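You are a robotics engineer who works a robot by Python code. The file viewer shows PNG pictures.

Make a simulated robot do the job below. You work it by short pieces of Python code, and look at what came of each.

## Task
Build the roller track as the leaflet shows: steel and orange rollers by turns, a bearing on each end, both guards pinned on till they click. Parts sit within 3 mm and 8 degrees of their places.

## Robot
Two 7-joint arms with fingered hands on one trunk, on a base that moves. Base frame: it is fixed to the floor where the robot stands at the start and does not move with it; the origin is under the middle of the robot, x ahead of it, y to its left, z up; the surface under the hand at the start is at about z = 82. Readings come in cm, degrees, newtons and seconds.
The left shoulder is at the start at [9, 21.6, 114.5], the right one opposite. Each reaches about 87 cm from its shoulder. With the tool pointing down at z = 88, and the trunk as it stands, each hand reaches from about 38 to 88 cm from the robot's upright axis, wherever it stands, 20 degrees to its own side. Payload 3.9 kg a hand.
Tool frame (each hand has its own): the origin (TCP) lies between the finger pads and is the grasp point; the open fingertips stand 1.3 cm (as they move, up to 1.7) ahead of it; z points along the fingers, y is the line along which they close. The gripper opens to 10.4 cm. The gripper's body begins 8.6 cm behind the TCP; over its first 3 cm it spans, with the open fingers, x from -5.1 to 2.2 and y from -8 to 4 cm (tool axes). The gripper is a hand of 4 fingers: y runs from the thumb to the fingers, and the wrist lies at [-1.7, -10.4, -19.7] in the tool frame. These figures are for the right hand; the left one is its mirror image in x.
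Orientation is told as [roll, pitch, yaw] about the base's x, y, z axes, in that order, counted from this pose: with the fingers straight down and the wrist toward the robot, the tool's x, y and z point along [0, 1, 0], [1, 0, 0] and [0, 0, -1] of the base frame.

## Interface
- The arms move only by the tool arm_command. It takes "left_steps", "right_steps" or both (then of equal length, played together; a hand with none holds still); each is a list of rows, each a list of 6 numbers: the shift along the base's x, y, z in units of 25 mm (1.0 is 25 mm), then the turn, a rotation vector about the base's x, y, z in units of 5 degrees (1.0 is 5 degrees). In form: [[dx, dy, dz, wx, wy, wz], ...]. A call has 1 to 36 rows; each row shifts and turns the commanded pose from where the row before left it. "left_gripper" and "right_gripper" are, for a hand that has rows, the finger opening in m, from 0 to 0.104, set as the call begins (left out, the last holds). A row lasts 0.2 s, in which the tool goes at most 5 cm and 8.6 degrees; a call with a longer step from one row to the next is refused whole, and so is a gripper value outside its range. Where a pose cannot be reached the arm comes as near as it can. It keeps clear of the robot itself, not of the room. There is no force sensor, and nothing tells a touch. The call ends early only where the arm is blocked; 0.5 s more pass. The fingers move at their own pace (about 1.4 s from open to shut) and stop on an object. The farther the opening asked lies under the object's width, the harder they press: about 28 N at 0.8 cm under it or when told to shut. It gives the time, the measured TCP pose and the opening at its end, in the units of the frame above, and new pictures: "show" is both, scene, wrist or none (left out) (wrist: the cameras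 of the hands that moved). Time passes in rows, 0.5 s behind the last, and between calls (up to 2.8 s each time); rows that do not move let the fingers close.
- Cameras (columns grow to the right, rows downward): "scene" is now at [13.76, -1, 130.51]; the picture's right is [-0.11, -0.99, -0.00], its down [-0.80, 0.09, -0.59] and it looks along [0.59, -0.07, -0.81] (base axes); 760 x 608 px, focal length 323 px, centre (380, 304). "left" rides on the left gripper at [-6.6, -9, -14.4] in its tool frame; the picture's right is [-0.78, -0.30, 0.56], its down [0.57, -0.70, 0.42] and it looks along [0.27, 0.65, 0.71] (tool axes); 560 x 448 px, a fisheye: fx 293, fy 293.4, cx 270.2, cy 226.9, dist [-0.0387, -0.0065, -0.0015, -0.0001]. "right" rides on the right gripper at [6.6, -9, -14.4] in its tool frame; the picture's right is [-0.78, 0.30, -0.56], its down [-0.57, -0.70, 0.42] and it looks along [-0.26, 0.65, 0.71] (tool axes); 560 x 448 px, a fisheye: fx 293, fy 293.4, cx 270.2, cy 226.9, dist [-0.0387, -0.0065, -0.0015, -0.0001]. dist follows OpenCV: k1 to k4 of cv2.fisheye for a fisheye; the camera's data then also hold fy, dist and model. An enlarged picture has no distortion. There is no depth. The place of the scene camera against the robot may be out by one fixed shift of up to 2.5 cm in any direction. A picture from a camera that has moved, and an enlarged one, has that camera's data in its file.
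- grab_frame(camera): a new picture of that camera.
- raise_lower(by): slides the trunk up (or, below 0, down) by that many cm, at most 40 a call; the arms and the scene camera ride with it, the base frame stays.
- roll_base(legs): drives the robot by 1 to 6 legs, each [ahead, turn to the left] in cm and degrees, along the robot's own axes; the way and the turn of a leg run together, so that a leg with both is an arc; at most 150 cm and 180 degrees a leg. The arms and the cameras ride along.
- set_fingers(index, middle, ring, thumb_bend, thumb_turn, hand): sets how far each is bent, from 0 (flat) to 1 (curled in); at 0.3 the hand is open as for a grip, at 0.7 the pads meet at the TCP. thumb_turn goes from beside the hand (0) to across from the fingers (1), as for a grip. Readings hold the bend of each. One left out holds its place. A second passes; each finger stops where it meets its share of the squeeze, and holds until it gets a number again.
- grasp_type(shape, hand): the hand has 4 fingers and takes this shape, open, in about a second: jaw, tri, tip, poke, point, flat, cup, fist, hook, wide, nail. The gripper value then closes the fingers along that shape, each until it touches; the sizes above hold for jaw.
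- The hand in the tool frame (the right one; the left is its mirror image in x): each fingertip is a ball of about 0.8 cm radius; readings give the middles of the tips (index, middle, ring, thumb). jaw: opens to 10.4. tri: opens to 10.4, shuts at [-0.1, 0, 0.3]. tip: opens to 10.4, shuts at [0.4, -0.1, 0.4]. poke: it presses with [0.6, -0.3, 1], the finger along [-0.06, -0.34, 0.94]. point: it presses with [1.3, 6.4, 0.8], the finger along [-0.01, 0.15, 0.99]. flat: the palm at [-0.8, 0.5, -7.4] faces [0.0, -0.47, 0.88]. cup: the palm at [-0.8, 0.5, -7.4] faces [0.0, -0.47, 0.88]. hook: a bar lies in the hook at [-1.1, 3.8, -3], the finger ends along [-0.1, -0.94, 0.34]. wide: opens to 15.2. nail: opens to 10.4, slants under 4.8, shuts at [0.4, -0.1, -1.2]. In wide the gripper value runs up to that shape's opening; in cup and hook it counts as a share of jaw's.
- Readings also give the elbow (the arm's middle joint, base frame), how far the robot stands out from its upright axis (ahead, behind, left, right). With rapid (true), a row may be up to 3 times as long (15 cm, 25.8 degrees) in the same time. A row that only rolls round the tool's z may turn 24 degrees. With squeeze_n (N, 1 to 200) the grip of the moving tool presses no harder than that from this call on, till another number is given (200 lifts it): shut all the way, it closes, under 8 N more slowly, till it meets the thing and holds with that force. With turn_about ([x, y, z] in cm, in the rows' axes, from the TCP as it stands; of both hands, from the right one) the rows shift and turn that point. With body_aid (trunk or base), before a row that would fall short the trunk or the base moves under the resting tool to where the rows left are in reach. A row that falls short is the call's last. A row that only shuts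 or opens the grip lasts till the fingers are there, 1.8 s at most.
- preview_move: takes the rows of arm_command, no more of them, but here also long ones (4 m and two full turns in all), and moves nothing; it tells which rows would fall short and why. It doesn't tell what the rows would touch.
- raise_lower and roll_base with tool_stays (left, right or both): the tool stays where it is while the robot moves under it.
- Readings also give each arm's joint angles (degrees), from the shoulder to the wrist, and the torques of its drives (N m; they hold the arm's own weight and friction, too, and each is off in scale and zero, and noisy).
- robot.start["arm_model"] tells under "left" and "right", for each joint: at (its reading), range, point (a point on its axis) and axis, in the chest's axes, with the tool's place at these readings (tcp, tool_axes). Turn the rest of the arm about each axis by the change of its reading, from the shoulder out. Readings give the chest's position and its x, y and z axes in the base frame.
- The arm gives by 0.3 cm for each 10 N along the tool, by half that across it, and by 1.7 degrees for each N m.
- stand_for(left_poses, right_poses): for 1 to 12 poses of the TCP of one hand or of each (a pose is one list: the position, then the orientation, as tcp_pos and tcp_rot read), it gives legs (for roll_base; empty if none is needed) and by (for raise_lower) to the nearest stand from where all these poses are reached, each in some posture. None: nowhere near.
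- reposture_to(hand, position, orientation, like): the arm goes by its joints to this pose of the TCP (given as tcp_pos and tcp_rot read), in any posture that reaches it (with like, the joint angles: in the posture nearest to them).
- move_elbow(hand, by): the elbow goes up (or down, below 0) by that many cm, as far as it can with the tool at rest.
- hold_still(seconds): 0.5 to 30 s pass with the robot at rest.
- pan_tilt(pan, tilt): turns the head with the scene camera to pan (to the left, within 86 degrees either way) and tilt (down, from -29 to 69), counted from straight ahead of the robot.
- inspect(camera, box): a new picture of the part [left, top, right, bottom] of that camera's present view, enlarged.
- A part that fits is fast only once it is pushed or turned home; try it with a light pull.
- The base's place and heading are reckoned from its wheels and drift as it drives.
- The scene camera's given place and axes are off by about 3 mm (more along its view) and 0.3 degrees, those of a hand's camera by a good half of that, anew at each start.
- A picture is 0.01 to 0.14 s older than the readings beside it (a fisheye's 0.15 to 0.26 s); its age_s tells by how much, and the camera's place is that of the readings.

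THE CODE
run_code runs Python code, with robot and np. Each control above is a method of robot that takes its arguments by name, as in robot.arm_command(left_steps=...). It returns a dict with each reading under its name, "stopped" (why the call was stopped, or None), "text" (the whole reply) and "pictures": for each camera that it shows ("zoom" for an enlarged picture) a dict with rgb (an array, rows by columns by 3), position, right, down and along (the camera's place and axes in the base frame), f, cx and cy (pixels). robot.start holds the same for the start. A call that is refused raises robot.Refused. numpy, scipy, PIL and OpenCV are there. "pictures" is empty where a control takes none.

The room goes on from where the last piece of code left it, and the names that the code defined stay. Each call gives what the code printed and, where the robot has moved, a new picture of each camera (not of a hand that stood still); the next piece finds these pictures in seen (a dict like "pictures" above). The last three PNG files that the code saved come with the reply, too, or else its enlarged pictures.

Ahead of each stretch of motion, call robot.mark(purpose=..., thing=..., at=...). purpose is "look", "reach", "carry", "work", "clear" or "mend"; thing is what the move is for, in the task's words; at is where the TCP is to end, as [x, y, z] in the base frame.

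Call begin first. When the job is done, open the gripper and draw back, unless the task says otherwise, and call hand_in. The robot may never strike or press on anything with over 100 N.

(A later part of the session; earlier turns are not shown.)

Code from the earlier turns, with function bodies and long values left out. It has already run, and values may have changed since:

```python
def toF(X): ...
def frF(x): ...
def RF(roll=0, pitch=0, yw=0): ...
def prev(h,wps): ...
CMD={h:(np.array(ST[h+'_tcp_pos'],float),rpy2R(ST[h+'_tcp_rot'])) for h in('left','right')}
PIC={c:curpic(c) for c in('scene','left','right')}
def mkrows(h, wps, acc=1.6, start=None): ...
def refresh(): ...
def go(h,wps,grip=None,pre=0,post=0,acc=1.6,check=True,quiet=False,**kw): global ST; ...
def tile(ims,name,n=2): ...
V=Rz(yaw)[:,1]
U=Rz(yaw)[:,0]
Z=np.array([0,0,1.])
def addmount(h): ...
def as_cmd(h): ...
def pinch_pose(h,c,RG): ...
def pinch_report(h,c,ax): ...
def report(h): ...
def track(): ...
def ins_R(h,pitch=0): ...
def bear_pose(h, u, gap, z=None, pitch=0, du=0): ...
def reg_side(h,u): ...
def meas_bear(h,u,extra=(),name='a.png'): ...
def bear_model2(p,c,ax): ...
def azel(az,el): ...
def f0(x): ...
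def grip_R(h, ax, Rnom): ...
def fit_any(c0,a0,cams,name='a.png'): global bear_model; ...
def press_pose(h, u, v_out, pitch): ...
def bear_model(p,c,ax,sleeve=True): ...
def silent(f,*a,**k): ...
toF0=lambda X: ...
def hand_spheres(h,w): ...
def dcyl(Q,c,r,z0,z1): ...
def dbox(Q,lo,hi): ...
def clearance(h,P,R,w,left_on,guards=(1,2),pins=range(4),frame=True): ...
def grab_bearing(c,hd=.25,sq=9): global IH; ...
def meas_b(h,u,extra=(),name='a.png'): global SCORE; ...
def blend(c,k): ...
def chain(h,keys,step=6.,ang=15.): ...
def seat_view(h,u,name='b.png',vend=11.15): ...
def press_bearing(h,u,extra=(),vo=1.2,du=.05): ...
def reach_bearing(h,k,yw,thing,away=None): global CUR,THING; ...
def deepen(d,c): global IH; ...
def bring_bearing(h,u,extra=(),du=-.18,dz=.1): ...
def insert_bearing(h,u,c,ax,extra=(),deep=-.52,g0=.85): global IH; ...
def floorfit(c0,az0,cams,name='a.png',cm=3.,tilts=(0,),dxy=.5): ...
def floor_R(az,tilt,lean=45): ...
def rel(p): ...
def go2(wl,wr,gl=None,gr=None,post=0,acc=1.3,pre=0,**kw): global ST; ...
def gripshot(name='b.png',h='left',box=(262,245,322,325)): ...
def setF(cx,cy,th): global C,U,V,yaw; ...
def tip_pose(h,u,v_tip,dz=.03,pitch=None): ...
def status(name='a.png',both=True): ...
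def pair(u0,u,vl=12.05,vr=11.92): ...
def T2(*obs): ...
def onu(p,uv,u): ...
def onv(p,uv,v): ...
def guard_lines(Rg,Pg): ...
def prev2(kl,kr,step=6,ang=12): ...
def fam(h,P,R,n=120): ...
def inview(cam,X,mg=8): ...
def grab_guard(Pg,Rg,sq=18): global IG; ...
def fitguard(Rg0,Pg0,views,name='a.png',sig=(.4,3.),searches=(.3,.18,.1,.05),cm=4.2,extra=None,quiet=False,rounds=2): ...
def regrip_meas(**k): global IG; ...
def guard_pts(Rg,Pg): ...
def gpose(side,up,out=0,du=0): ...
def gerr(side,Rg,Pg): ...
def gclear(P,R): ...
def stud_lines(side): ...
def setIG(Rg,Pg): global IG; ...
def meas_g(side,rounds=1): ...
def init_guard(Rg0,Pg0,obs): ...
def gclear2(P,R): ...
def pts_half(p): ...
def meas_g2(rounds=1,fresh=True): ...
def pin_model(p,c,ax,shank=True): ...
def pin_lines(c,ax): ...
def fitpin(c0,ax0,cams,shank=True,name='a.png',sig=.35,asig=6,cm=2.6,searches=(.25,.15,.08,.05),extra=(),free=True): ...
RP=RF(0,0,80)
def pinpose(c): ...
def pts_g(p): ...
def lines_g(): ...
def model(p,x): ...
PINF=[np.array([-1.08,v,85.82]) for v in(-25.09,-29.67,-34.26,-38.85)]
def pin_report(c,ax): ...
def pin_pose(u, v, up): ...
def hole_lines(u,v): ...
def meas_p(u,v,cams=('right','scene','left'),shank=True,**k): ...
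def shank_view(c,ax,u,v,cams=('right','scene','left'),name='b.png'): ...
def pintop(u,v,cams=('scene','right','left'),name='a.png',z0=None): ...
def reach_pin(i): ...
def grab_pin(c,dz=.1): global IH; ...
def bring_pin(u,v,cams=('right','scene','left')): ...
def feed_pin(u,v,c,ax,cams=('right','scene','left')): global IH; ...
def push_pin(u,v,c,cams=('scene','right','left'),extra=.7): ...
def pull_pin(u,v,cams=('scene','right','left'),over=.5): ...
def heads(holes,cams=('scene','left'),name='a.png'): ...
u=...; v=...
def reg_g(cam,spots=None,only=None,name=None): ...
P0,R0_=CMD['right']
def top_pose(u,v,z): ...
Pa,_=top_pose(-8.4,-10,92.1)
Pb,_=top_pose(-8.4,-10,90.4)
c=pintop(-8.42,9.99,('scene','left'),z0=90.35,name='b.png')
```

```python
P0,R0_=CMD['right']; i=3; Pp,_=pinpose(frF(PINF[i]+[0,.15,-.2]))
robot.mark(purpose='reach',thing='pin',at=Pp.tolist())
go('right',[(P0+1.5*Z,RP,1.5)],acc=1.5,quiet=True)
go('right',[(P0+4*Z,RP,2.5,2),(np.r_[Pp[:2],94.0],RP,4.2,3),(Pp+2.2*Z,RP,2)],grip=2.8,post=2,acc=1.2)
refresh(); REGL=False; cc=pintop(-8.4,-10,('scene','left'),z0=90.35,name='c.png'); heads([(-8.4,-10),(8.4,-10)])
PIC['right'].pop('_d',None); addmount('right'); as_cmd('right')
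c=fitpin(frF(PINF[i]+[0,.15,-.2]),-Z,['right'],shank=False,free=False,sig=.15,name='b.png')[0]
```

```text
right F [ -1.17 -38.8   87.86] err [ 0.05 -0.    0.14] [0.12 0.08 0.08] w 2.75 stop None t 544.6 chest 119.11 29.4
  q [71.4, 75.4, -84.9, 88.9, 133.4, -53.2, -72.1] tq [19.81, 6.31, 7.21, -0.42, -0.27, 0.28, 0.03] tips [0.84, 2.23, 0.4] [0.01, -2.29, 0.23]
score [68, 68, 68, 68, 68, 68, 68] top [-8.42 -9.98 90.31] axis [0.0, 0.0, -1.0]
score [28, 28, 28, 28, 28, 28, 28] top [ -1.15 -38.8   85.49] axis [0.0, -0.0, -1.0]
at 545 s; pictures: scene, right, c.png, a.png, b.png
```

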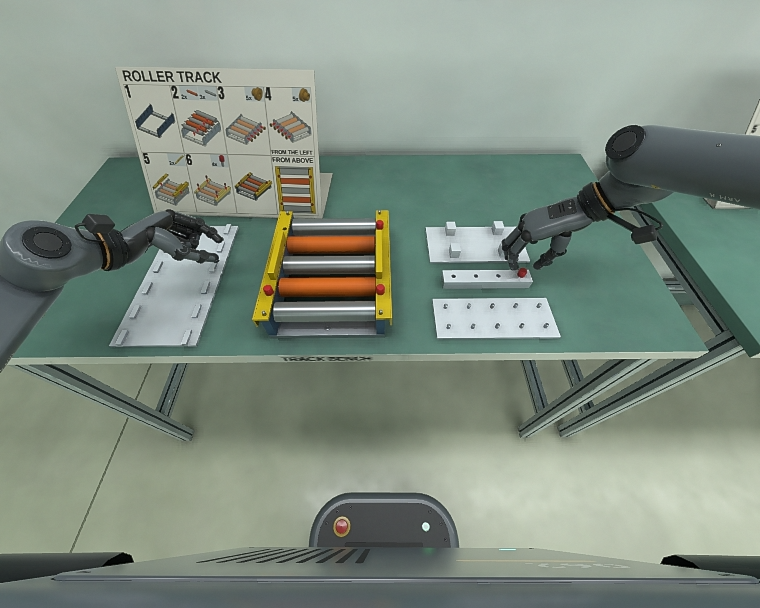

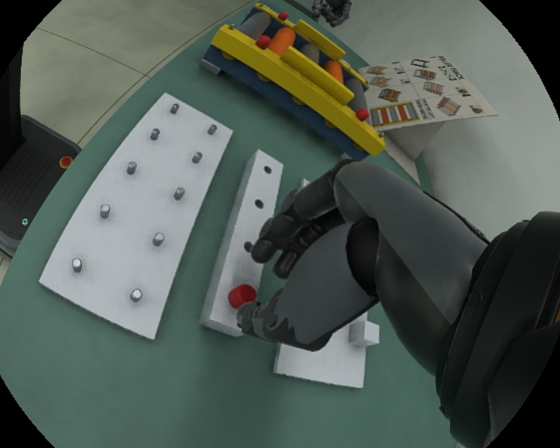

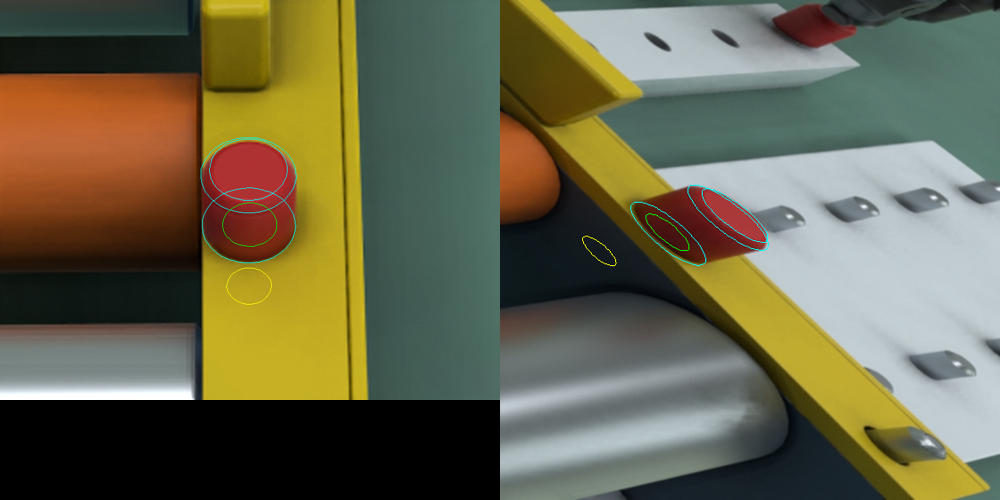

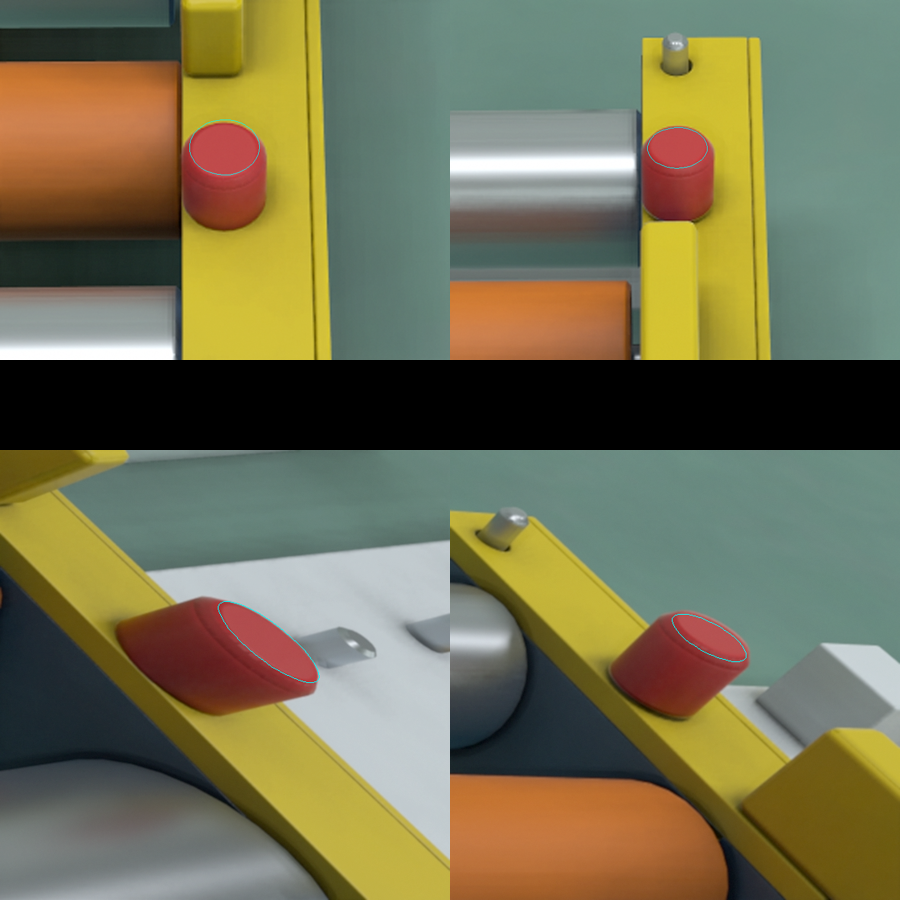

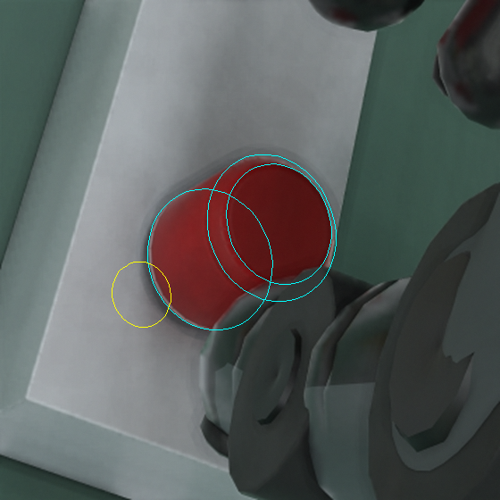

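```python
Pp,_=pinpose(c)
for yw in(80,70,60):
    R_=RF(0,0,yw); T=frF([8.3,9.8,0])
    print(yw,prev('right',chain('right',[(Pp,RP),(Pp+10*Z,RP),(T+95.5*Z,R_),(T+89*Z,R_)],4,8))['text'].split('\n')[0]); fam('right',T+93*Z,R_,n=50)
```

```text
80 right hand would fall short: row 17, 18, 19 (row 17: the arm is stretched; short by 1.6 cm and 0.0 degrees; no clear posture reaches the last pose from here; it does with the base 10.0 cm ahead and 0.0 to the left; it does with the tool turned by [19.0, -23.0, 0.0] degrees about the base axes; with body_aid the robot looks for a place from which the rows are in reach)
70 every row is in reach
    18 [89.0, -5.0, -70.0, 26.0, 101.0, -52.0, -30.0] elbow [-23.0, -19.0, 118.0]
    3 [92.0, -20.0, 120.0, 20.0, 114.0, 58.0, 112.0] elbow [-24.0, -18.0, 116.0]
60 every row is in reach
    27 [91.0, 4.0, -85.0, 44.0, 99.0, -42.0, -5.0] elbow [-22.0, -23.0, 119.0]
    20 [94.0, -1.0, -123.0, 22.0, -17.0, 41.0, 138.0] elbow [-22.0, -21.0, 118.0]
    18 [75.0, -5.0, -48.0, 41.0, 60.0, -58.0, -10.0] elbow [-23.0, -22.0, 113.0]
    11 [81.0, -8.0, -23.0, 13.0, -124.0, 55.0, 141.0] elbow [-23.0, -20.0, 116.0]
    10 [85.0, -5.0, -66.0, 12.0, -80.0, 50.0, 141.0] elbow [-23.0, -20.0, 116.0]
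at 545 s; pictures: scene
```

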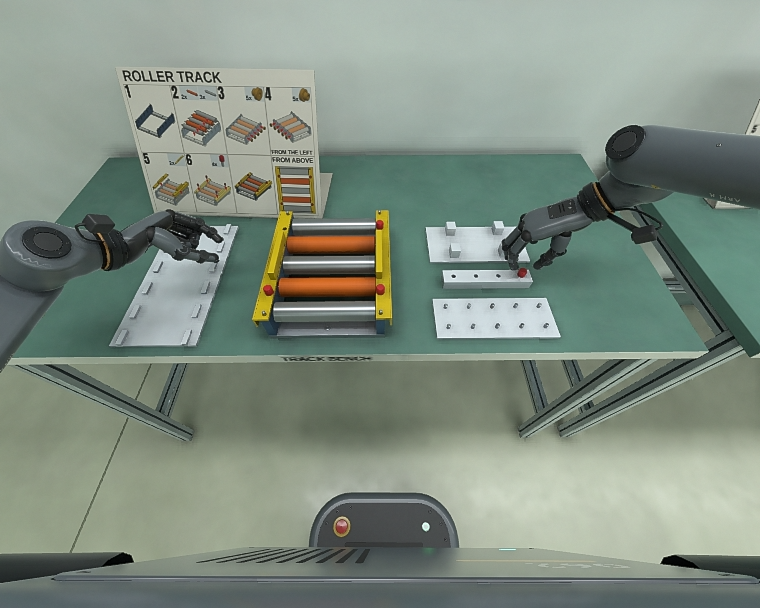

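```python
if grab_pin(c+.03*U+.04*Z):
    RP=RF(0,0,55); REGL=True
    u,v=8.38,9.99; c,ax=bring_pin(u,v); shank_view(c,ax,u,v)
```

```text
right F [ -1.19 -38.82  85.85] err [0.08 0.14 0.32] [0.02 0.1  0.08] w 0.71 stop None t 547.8 chest 119.11 29.4
  q [69.1, 73.9, -84.6, 87.3, 133.0, -52.1, -73.6] tq [19.66, 5.03, 7.36, 0.27, 0.36, 0.36, 0.03] tips [0.83, 1.31, 0.36] [0.02, -1.13, 0.31]
score [23, 23, 22, 22, 21, 21, 21, 21, 21, 20, 20] top [ -1.18 -38.64  85.56] axis [0.026, -0.018, -1.0]
pin in tool: top [-0.02  0.32 -0.03] axis [-0.03 -0.01  1.  ] tips [[0.83, 1.31, 0.36], [-1.11, 0.97, 0.31], [-3.02, -0.62, -6.2], [0.02, -1.13, 0.31]]
tip clearance 0.84
right F [ 8.17  9.83 92.94] err [-0.01  0.09  0.2 ] [-0.05 -0.09  0.07] w 0.72 stop None t 554.1 chest 119.26 29.4
  q [96.2, 8.0, -97.9, 54.2, 102.0, -32.2, 9.5] tq [22.76, 5.41, 5.61, -3.03, -1.17, 0.78, -0.02] tips [0.83, 1.31, 0.36] [0.02, -1.13, 0.31]
score [108, 108, 107, 107, 107, 107, 107, 88, 79, 78, 71] top [ 8.56 10.04 92.93] axis [-0.016, -0.049, -0.999]
TIP du 0.12 dv -0.12 up 0.71 | head bottom over guard 2.63 [[0.0, -0.1, -0.05], [0.04, -0.08, -0.08], [0.01, -0.06, -0.17]]
pin in tool: top [-0.14  0.47 -0.17] axis [-0.01 -0.09  1.  ] tips [[0.83, 1.31, 0.36], [-1.11, 0.97, 0.31], [-3.01, -0.37, -6.36], [0.02, -1.13, 0.31]]
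at 554 s; pictures: scene, right, a.png, b.png
```

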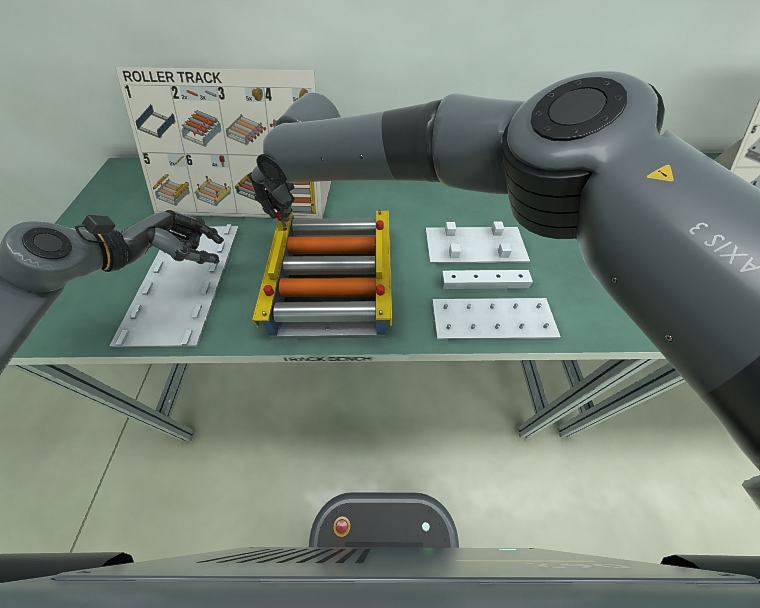

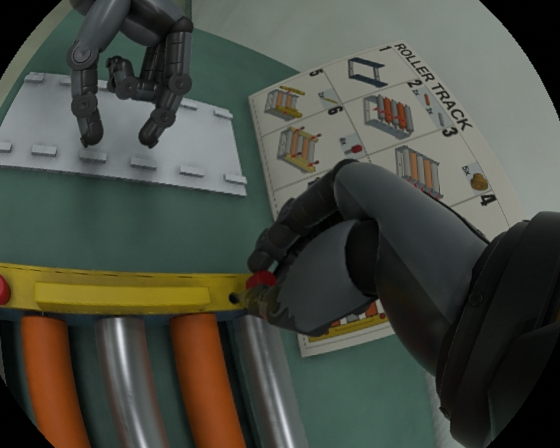

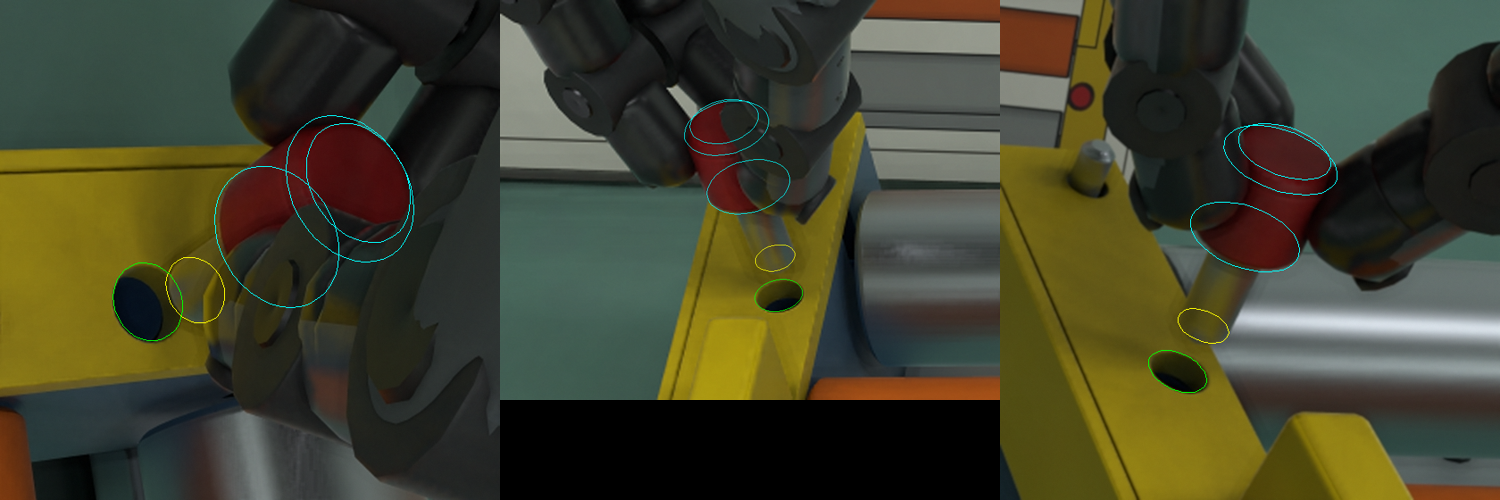

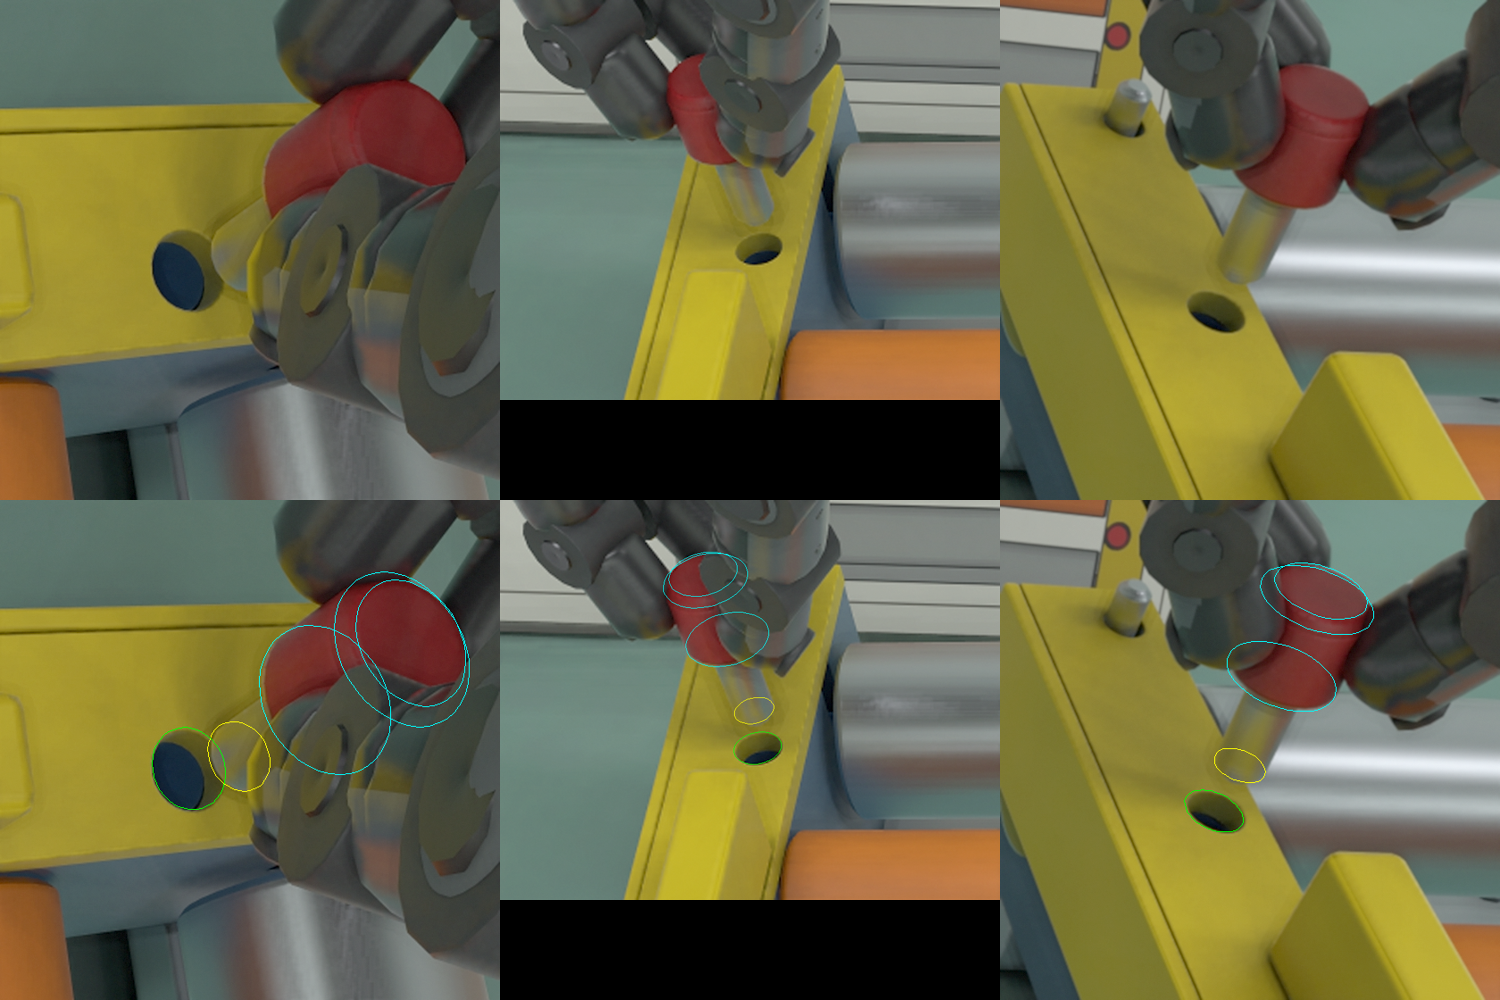

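```python
c,ax=feed_pin(u,v,c,ax)
print(toF(c),ax)
```

```text
right F [ 8.16  9.84 91.29] err [0.16 0.13 0.42] [ 0.14 -0.28  0.  ] w 0.79 stop None t 556.4 chest 119.26 29.4
  q [94.2, 9.5, -99.8, 57.1, 98.8, -26.3, 12.5] tq [21.54, 4.75, 4.98, -2.82, -1.17, 0.82, 0.04] tips [0.83, 1.31, 0.36] [0.02, -1.13, 0.31]
score [59, 59, 58, 58, 58, 57, 57, 52, 51, 38, 37] top [ 8.47  9.94 91.31] axis [-0.031, 0.025, -0.999]
TIP du -0.02 dv 0.03 up -0.91 | head bottom over guard 1.01 [[-0.02, 0.11, 0.12], [0.03, -0.09, -0.07], [0.0, -0.09, -0.16]]
pin in tool: top [-0.24  0.5  -0.41] axis [ 0.03 -0.09  1.  ] tips [[0.83, 1.31, 0.36], [-1.11, 0.97, 0.31], [-3.01, -0.37, -6.36], [0.02, -1.13, 0.31]]
[ 8.47  9.94 91.31] [-0.03  0.02 -1.  ]
at 556 s; pictures: scene, right, a.png
```

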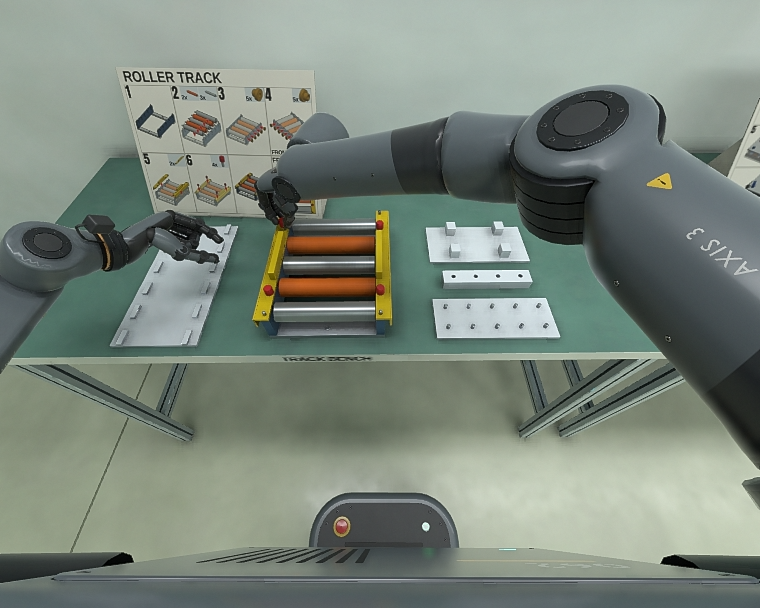

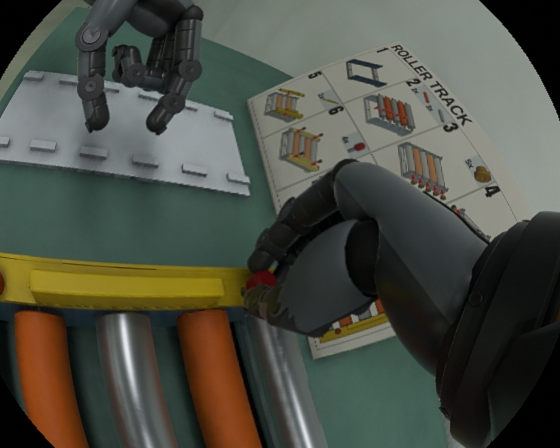

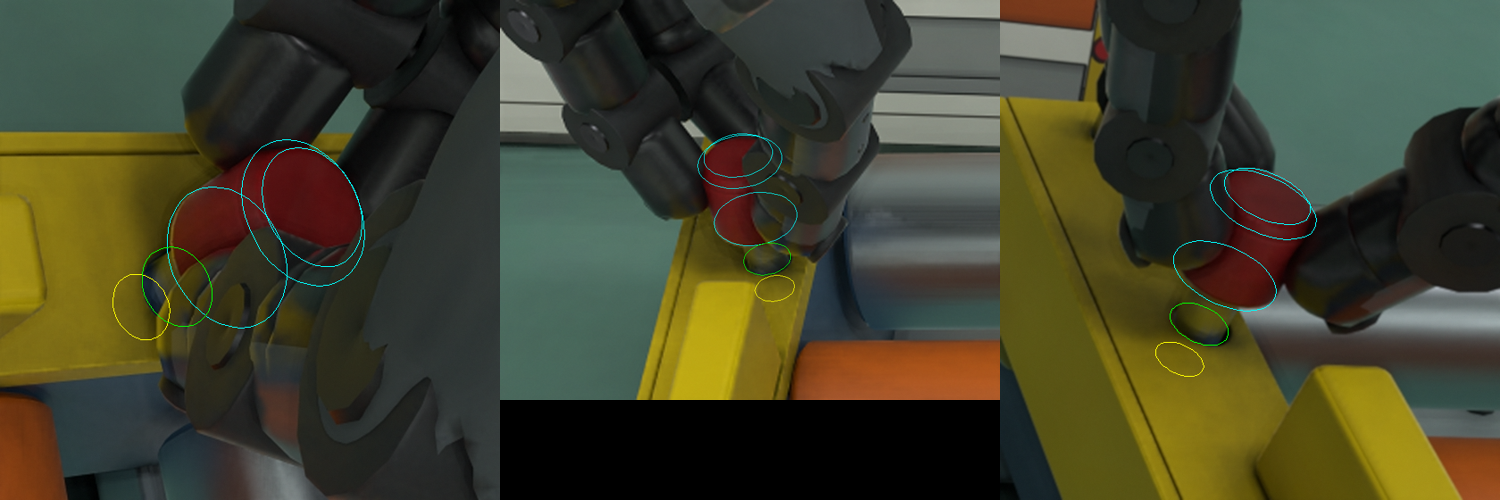

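```python
c=push_pin(u,v,c,extra=.8)
print(toF(c))
```

```text
right F [ 8.18  9.8  90.08] err [0.24 0.05 1.02] [ 0.37 -0.82 -0.13] w 0.58 stop None t 558.8 chest 119.17 29.4
  q [92.8, 8.5, -100.1, 55.8, 97.8, -25.2, 12.5] tq [14.09, 3.08, 1.83, -0.85, -0.24, -0.92, -0.18] tips [0.82, 1.25, 0.37] [-0.08, -0.9, 0.23]
score [51, 51, 50, 50, 49, 48, 45] top [ 8.46  9.94 90.27] axis [-0.0, 0.0, -1.0]
[ 8.46  9.94 90.27]
at 559 s; pictures: scene, right, a.png
```

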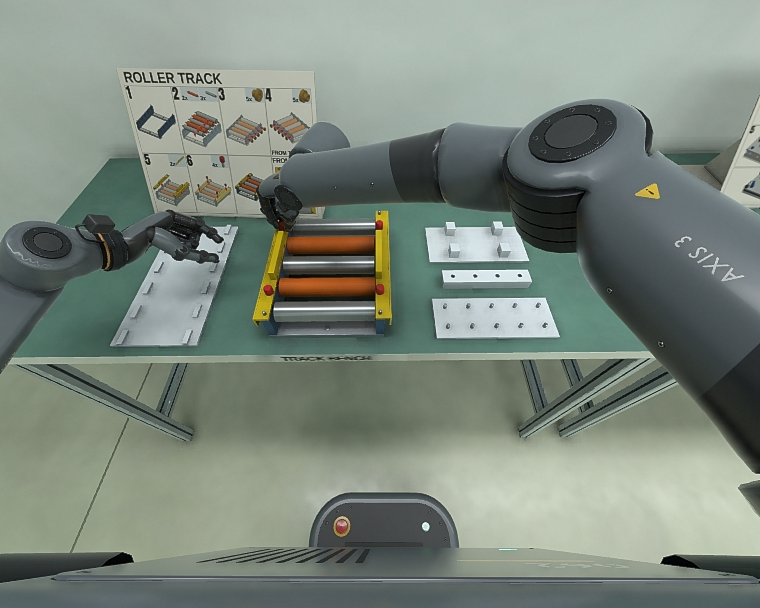

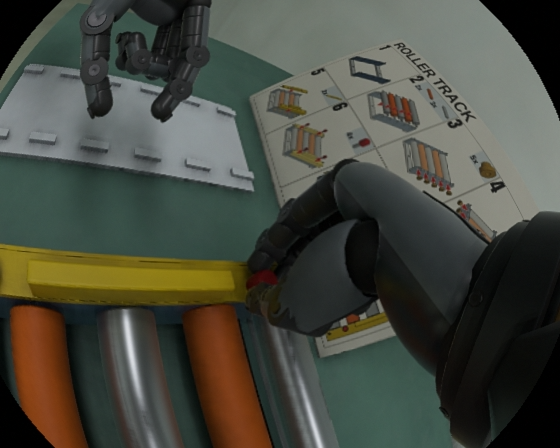

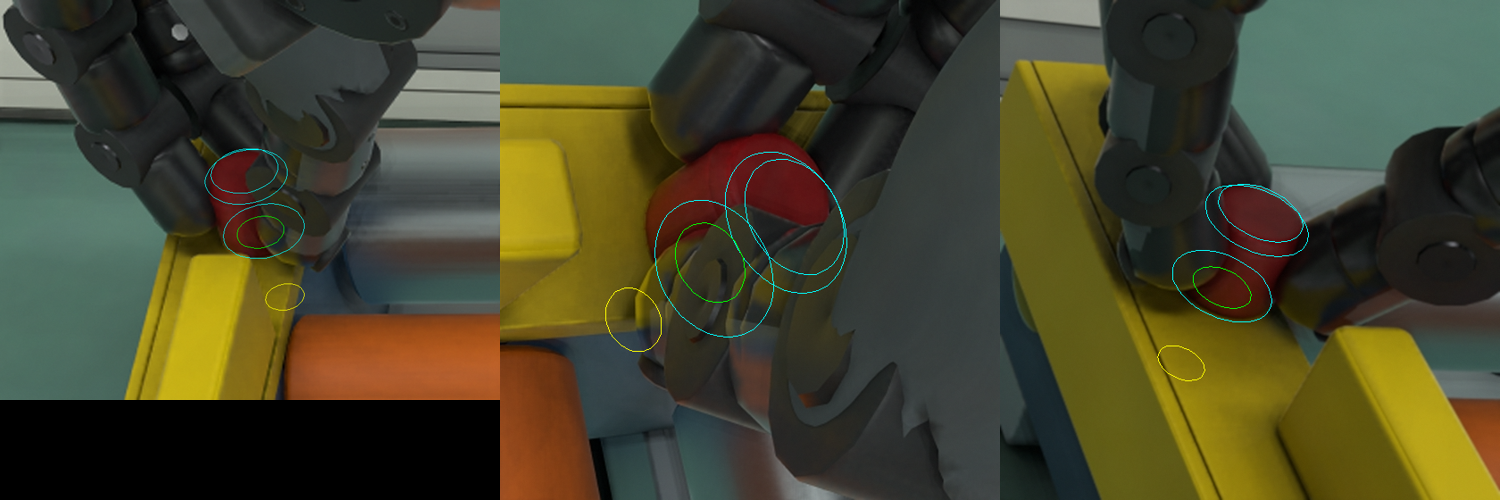

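```python
c=pull_pin(u,v,cams=('scene','left'),over=.42)
print(toF(c))
```

```text
right F [ 8.18  9.66 90.14] err [ 0.24 -0.08 -0.21] [-0.11 -0.11  0.1 ] w 0.63 stop None t 560.2 chest 119.41 29.4
  q [93.5, 9.0, -100.8, 56.8, 98.5, -25.3, 12.9] tq [24.63, 5.6, 6.09, -2.71, -1.28, 0.98, 0.12] tips [0.82, 1.38, 0.46] [0.02, -1.12, 0.33]
score [42, 42, 42, 42, 41, 40, 33] top [ 8.42  9.93 90.27] axis [0.0, 0.0, -1.0]
[ 8.42  9.93 90.27]
at 560 s; pictures: scene, a.png
```

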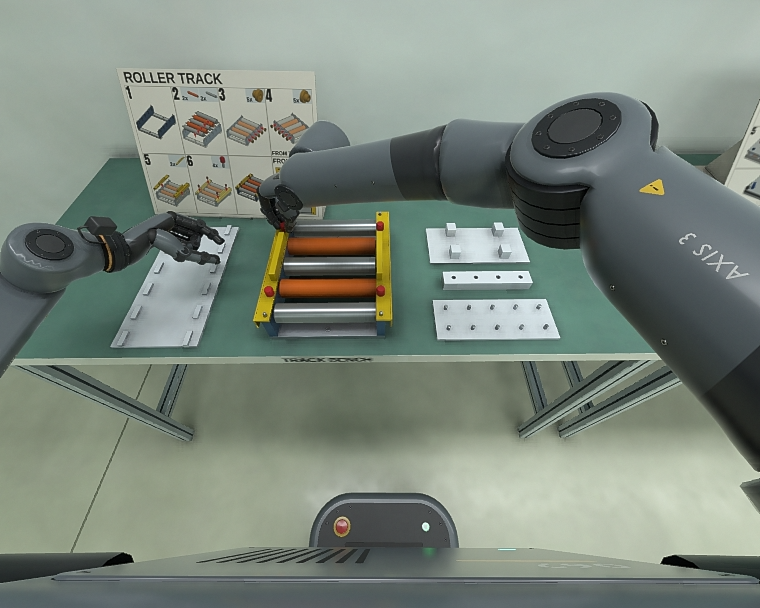

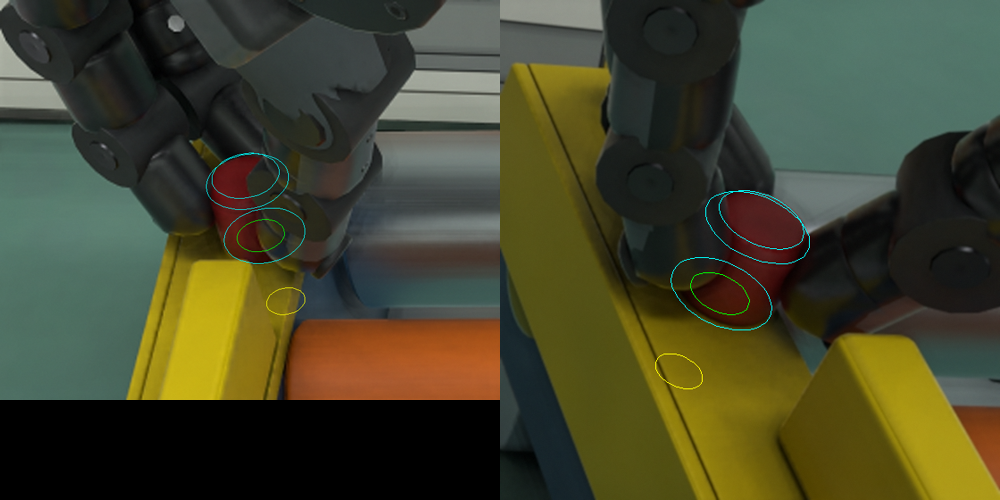

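```python
P0,R0_=CMD['right']
Pend=frF([-6,-26,102])
print(toF(P0),Pend)
robot.mark(purpose='clear',thing='pin',at=Pend.tolist())
wps=[(P0+6.5*Z,R0_,1.6,1.5),(Pend,RF(0,0,20),4.0)]
rows,pts=mkrows('right',wps,1.3)
print(len(rows))
print(robot.preview_move(right_steps=[[float(x) for x in r] for r in rows])['text'])
for p,R in pts: print(np.round(toF(p),1))
```

```text
[ 7.94  9.74 90.35] [ 47.77 -33.44 102.  ]
17
every row is in reach
right fingertips at the last pose, as now bent (base frame): [[48.7, -32.1, 101.8], [49.2, -34.0, 101.8], [48.7, -36.3, 108.7], [46.9, -33.8, 101.9]]
[ 7.9  9.7 91.1]
[ 7.9  9.7 92.6]
[ 7.9  9.7 94.1]
[ 7.9  9.7 95.6]
[ 7.7  9.2 96.7]
[ 7.   7.2 97.2]
[ 5.7  4.  97.7]
[ 4.3  0.4 98.2]
[ 2.9 -3.1 98.7]
[ 1.6 -6.6 99.2]
[  0.2 -10.1  99.7]
[ -1.2 -13.7 100.2]
[ -2.6 -17.2 100.7]
[ -3.9 -20.7 101.2]
[ -5.  -23.6 101.6]
[ -5.7 -25.3 101.9]
[ -6. -26. 102.]
at 560 s; pictures: scene
```

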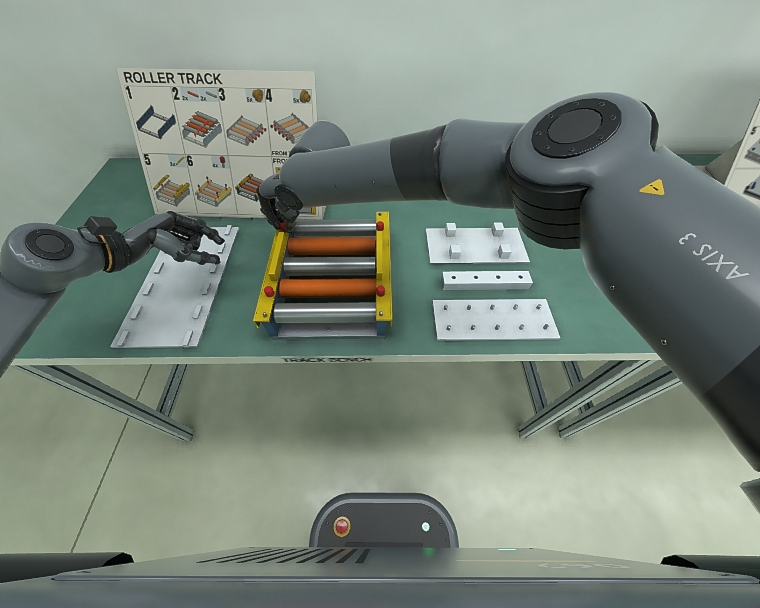

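```python
robot.mark(purpose='clear',thing='pin',at=Pend.tolist())
go('right',wps,grip=2.8,pre=3,acc=1.3,post=1)
refresh()
for (u_,v_) in [(8.38,9.99),(-8.4,10)]:
    print(toF(pintop(u_,v_,('scene','left'),z0=90.35)))
heads([(-8.4,10),(8.38,9.99),(-8.4,-10),(8.4,-10)],cams=('scene','left'),name='b.png')
```

```text
right F [ -5.74 -26.06 102.27] err [ 0.26 -0.06  0.27] [-0.12 -0.26  0.08] w 2.79 stop None t 565.7 chest 119.37 29.4
  q [117.6, 86.1, -124.3, 136.6, 59.8, -39.1, 66.9] tq [14.95, 1.05, 5.93, -1.72, -1.35, 0.39, 0.0] tips [0.95, 2.18, 0.44] [-0.11, -2.26, 0.33]
score [68, 68, 68, 68, 68, 68, 68] top [ 8.36  9.98 90.3 ] axis [0.0, -0.0, -1.0]
[ 8.36  9.98 90.3 ]
score [69, 69, 69, 69, 69, 69, 69] top [-8.39  9.98 90.35] axis [-0.0, 0.0, -1.0]
[-8.39  9.98 90.35]
at 566 s; pictures: scene, right, a.png, b.png
```

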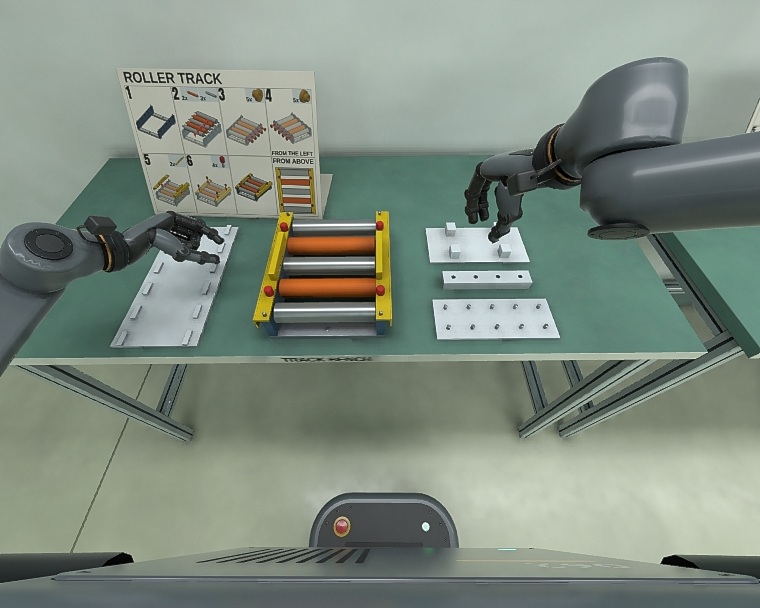

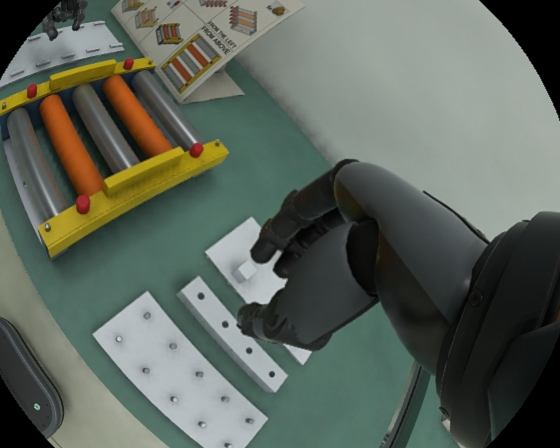

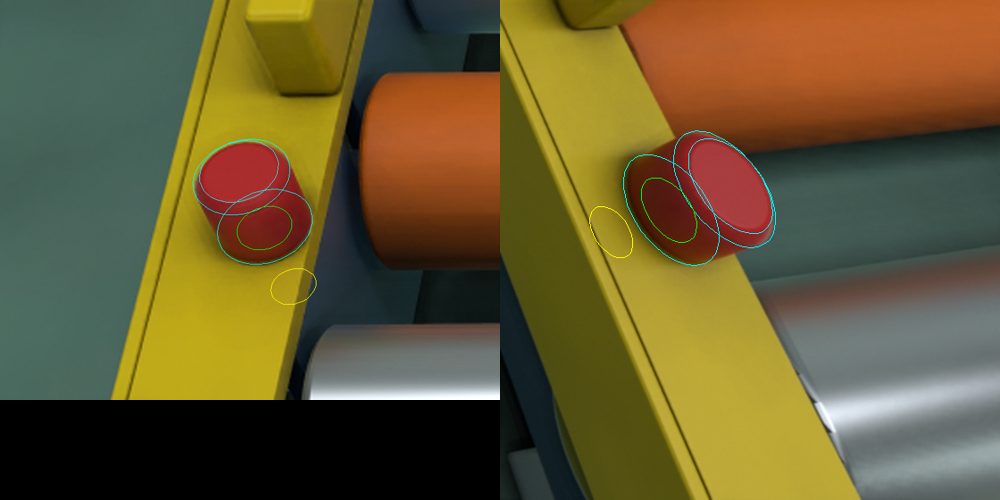

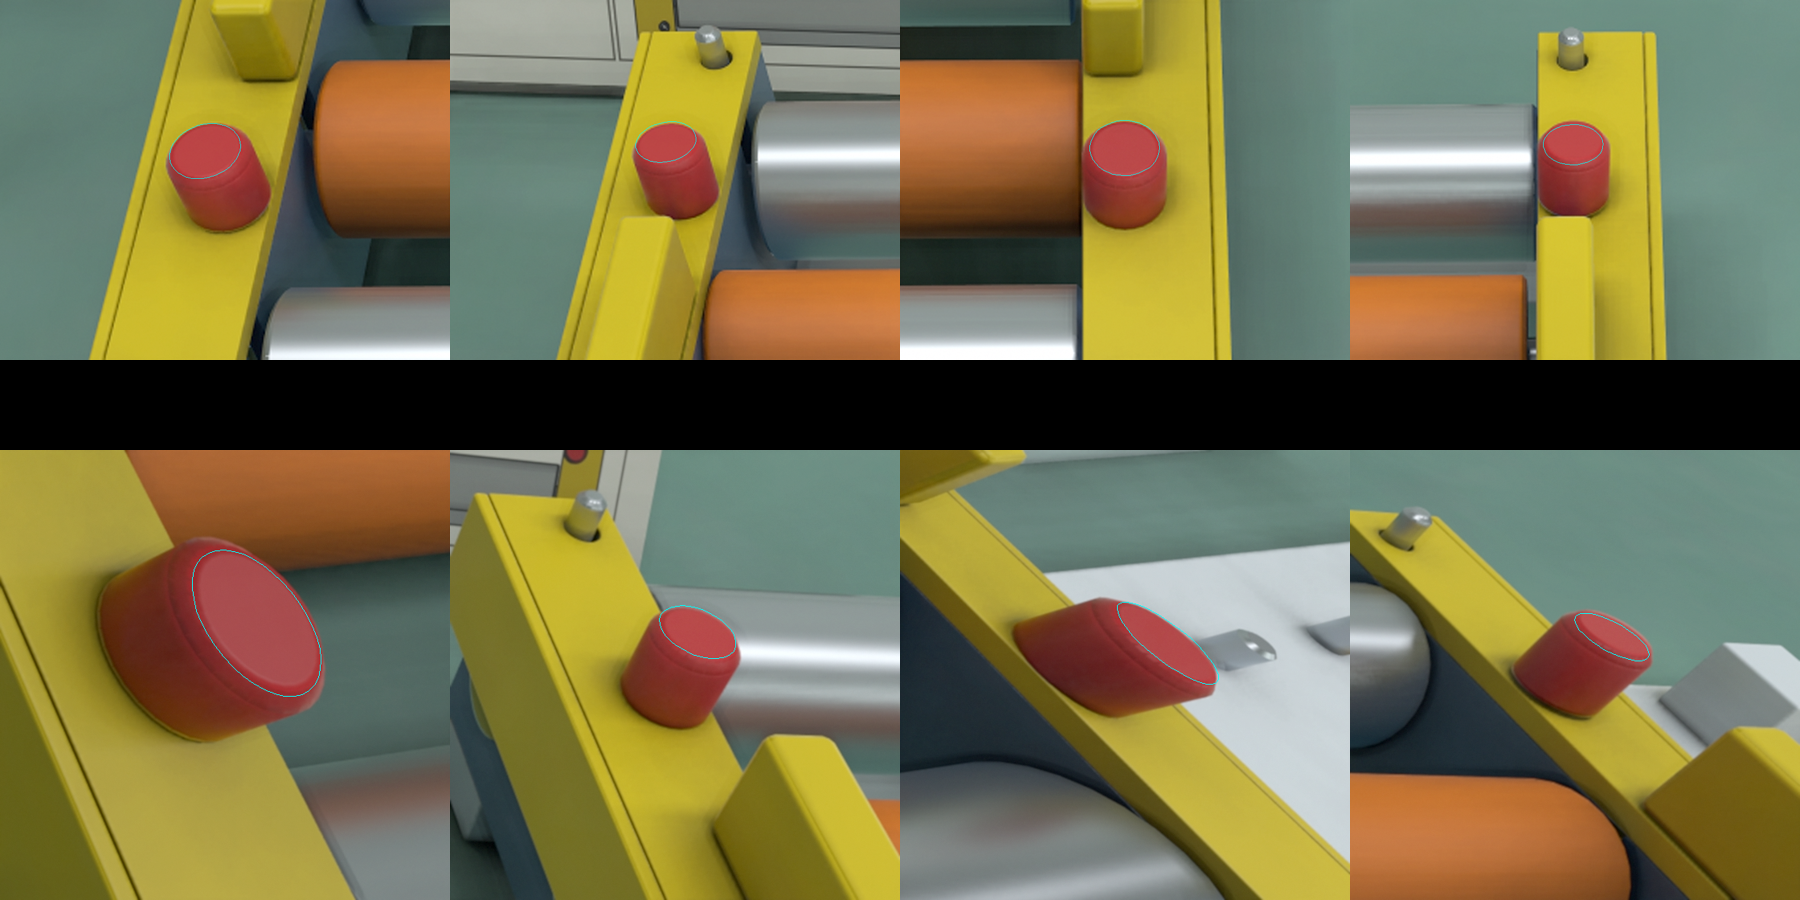

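```python
from PIL import Image
a=robot.inspect(camera='scene',box=[235,195,415,345])['pictures']['zoom']['rgb']
b=robot.inspect(camera='scene',box=[110,60,335,225])['pictures']['zoom']['rgb']
c_=robot.inspect(camera='right',box=[0,30,250,270])['pictures']['zoom']['rgb']
d=robot.grab_frame(camera='left')['pictures']['left']['rgb']
Image.fromarray(a).save('a.png'); Image.fromarray(b).save('b.png')
tile([Image.fromarray(c_).resize((700,672)),Image.fromarray(d).resize((840,672))],'c.png',2)
```

```text
at 566 s; pictures: a.png, b.png, c.png
```

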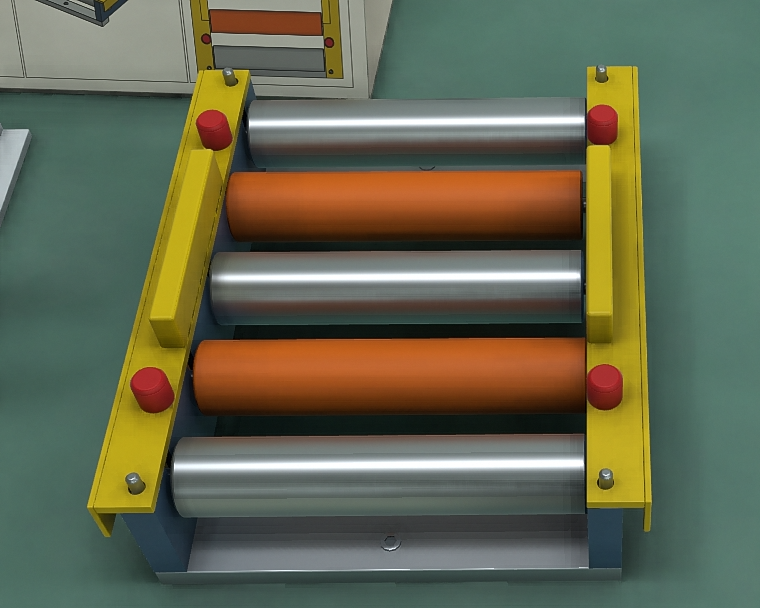

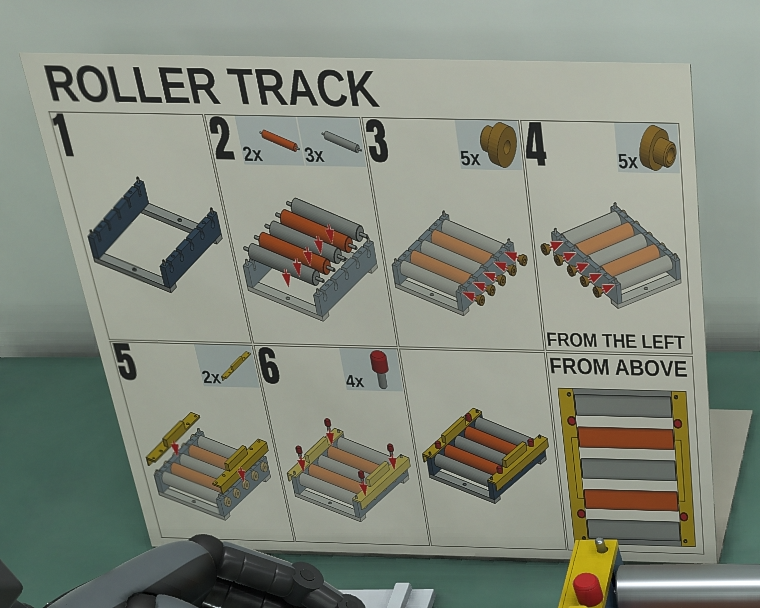

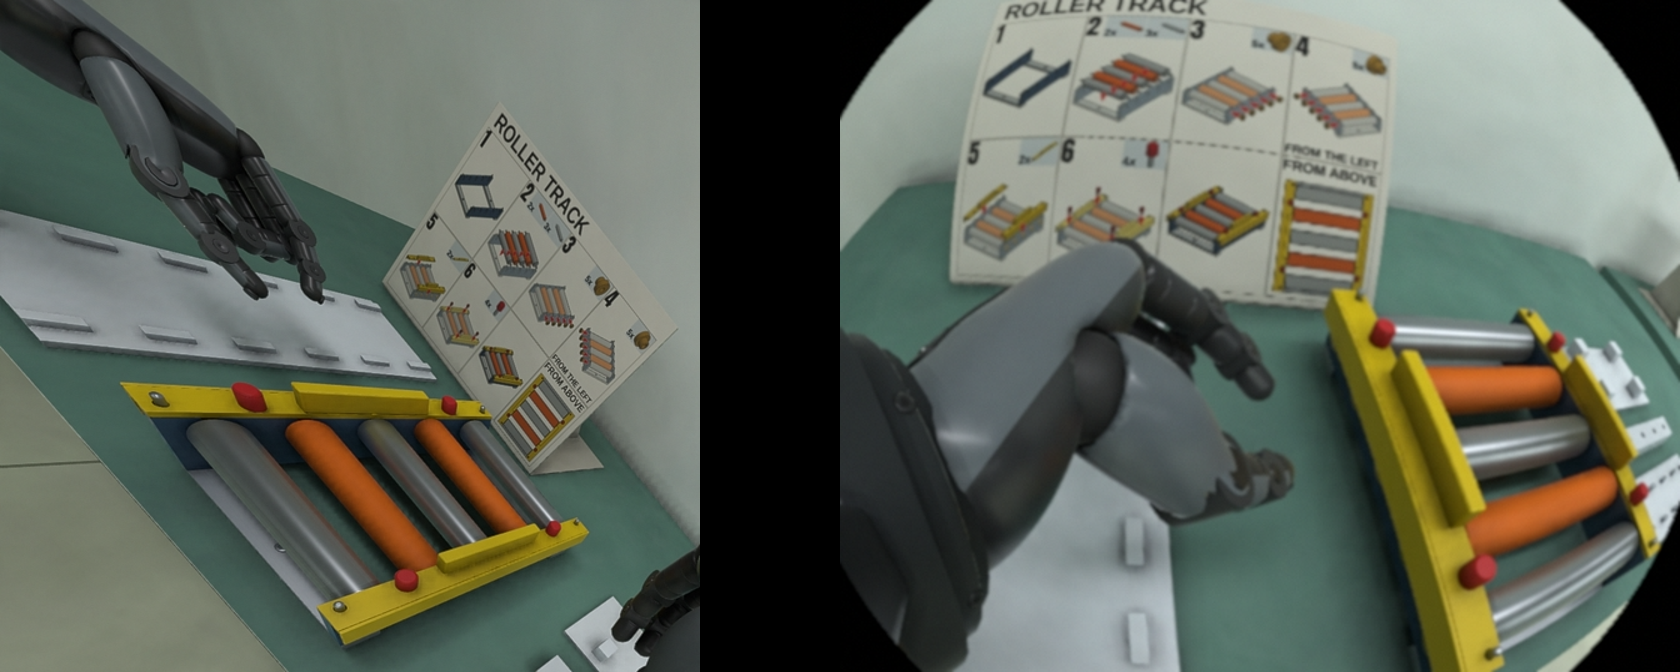

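```python
PL,RL=CMD['left']; PR,RR=CMD['right']
PL2=frF([-5,28,101]); PR2=frF([-8,-29,104])
robot.mark(purpose='clear',thing='roller track',at=PL2.tolist())
go2([(PL2,RL,2.2)],[(PR2,RR,.8)],gl=8,gr=8,post=1)
refresh()
z=robot.inspect(camera='scene',box=[235,195,415,345])['pictures']['zoom']['rgb']; Image.fromarray(z).save('a.png')
```

```text
left F [ -4.87  28.16 100.93] err [ 0.13  0.16 -0.07] [ 0.06 -0.16 -0.08] w 8.23 stop None t 567.5 chest 119.23 29.4
  q [-10.7, 61.7, 18.4, 92.5, -75.7, 56.8, -172.7] tq [5.07, 12.15, 7.41, 3.0, 1.16, -0.51, -0.02] tips [-1.06, 4.56, 0.46] [0.0, -4.88, 0.3]
right F [ -8.   -29.06 104.21] err [ 0.   -0.06  0.21] [-0.12 -0.26  0.08] w 8.14 stop None t 567.5 chest 119.23 29.4
  q [121.2, 96.1, -124.8, 141.2, 66.0, -42.2, 57.3] tq [12.26, -0.57, 6.57, -2.26, -1.53, 0.5, 0.05] tips [1.12, 4.78, 0.4] [0.02, -4.87, 0.24]
at 568 s; pictures: scene, right, left, a.png
```

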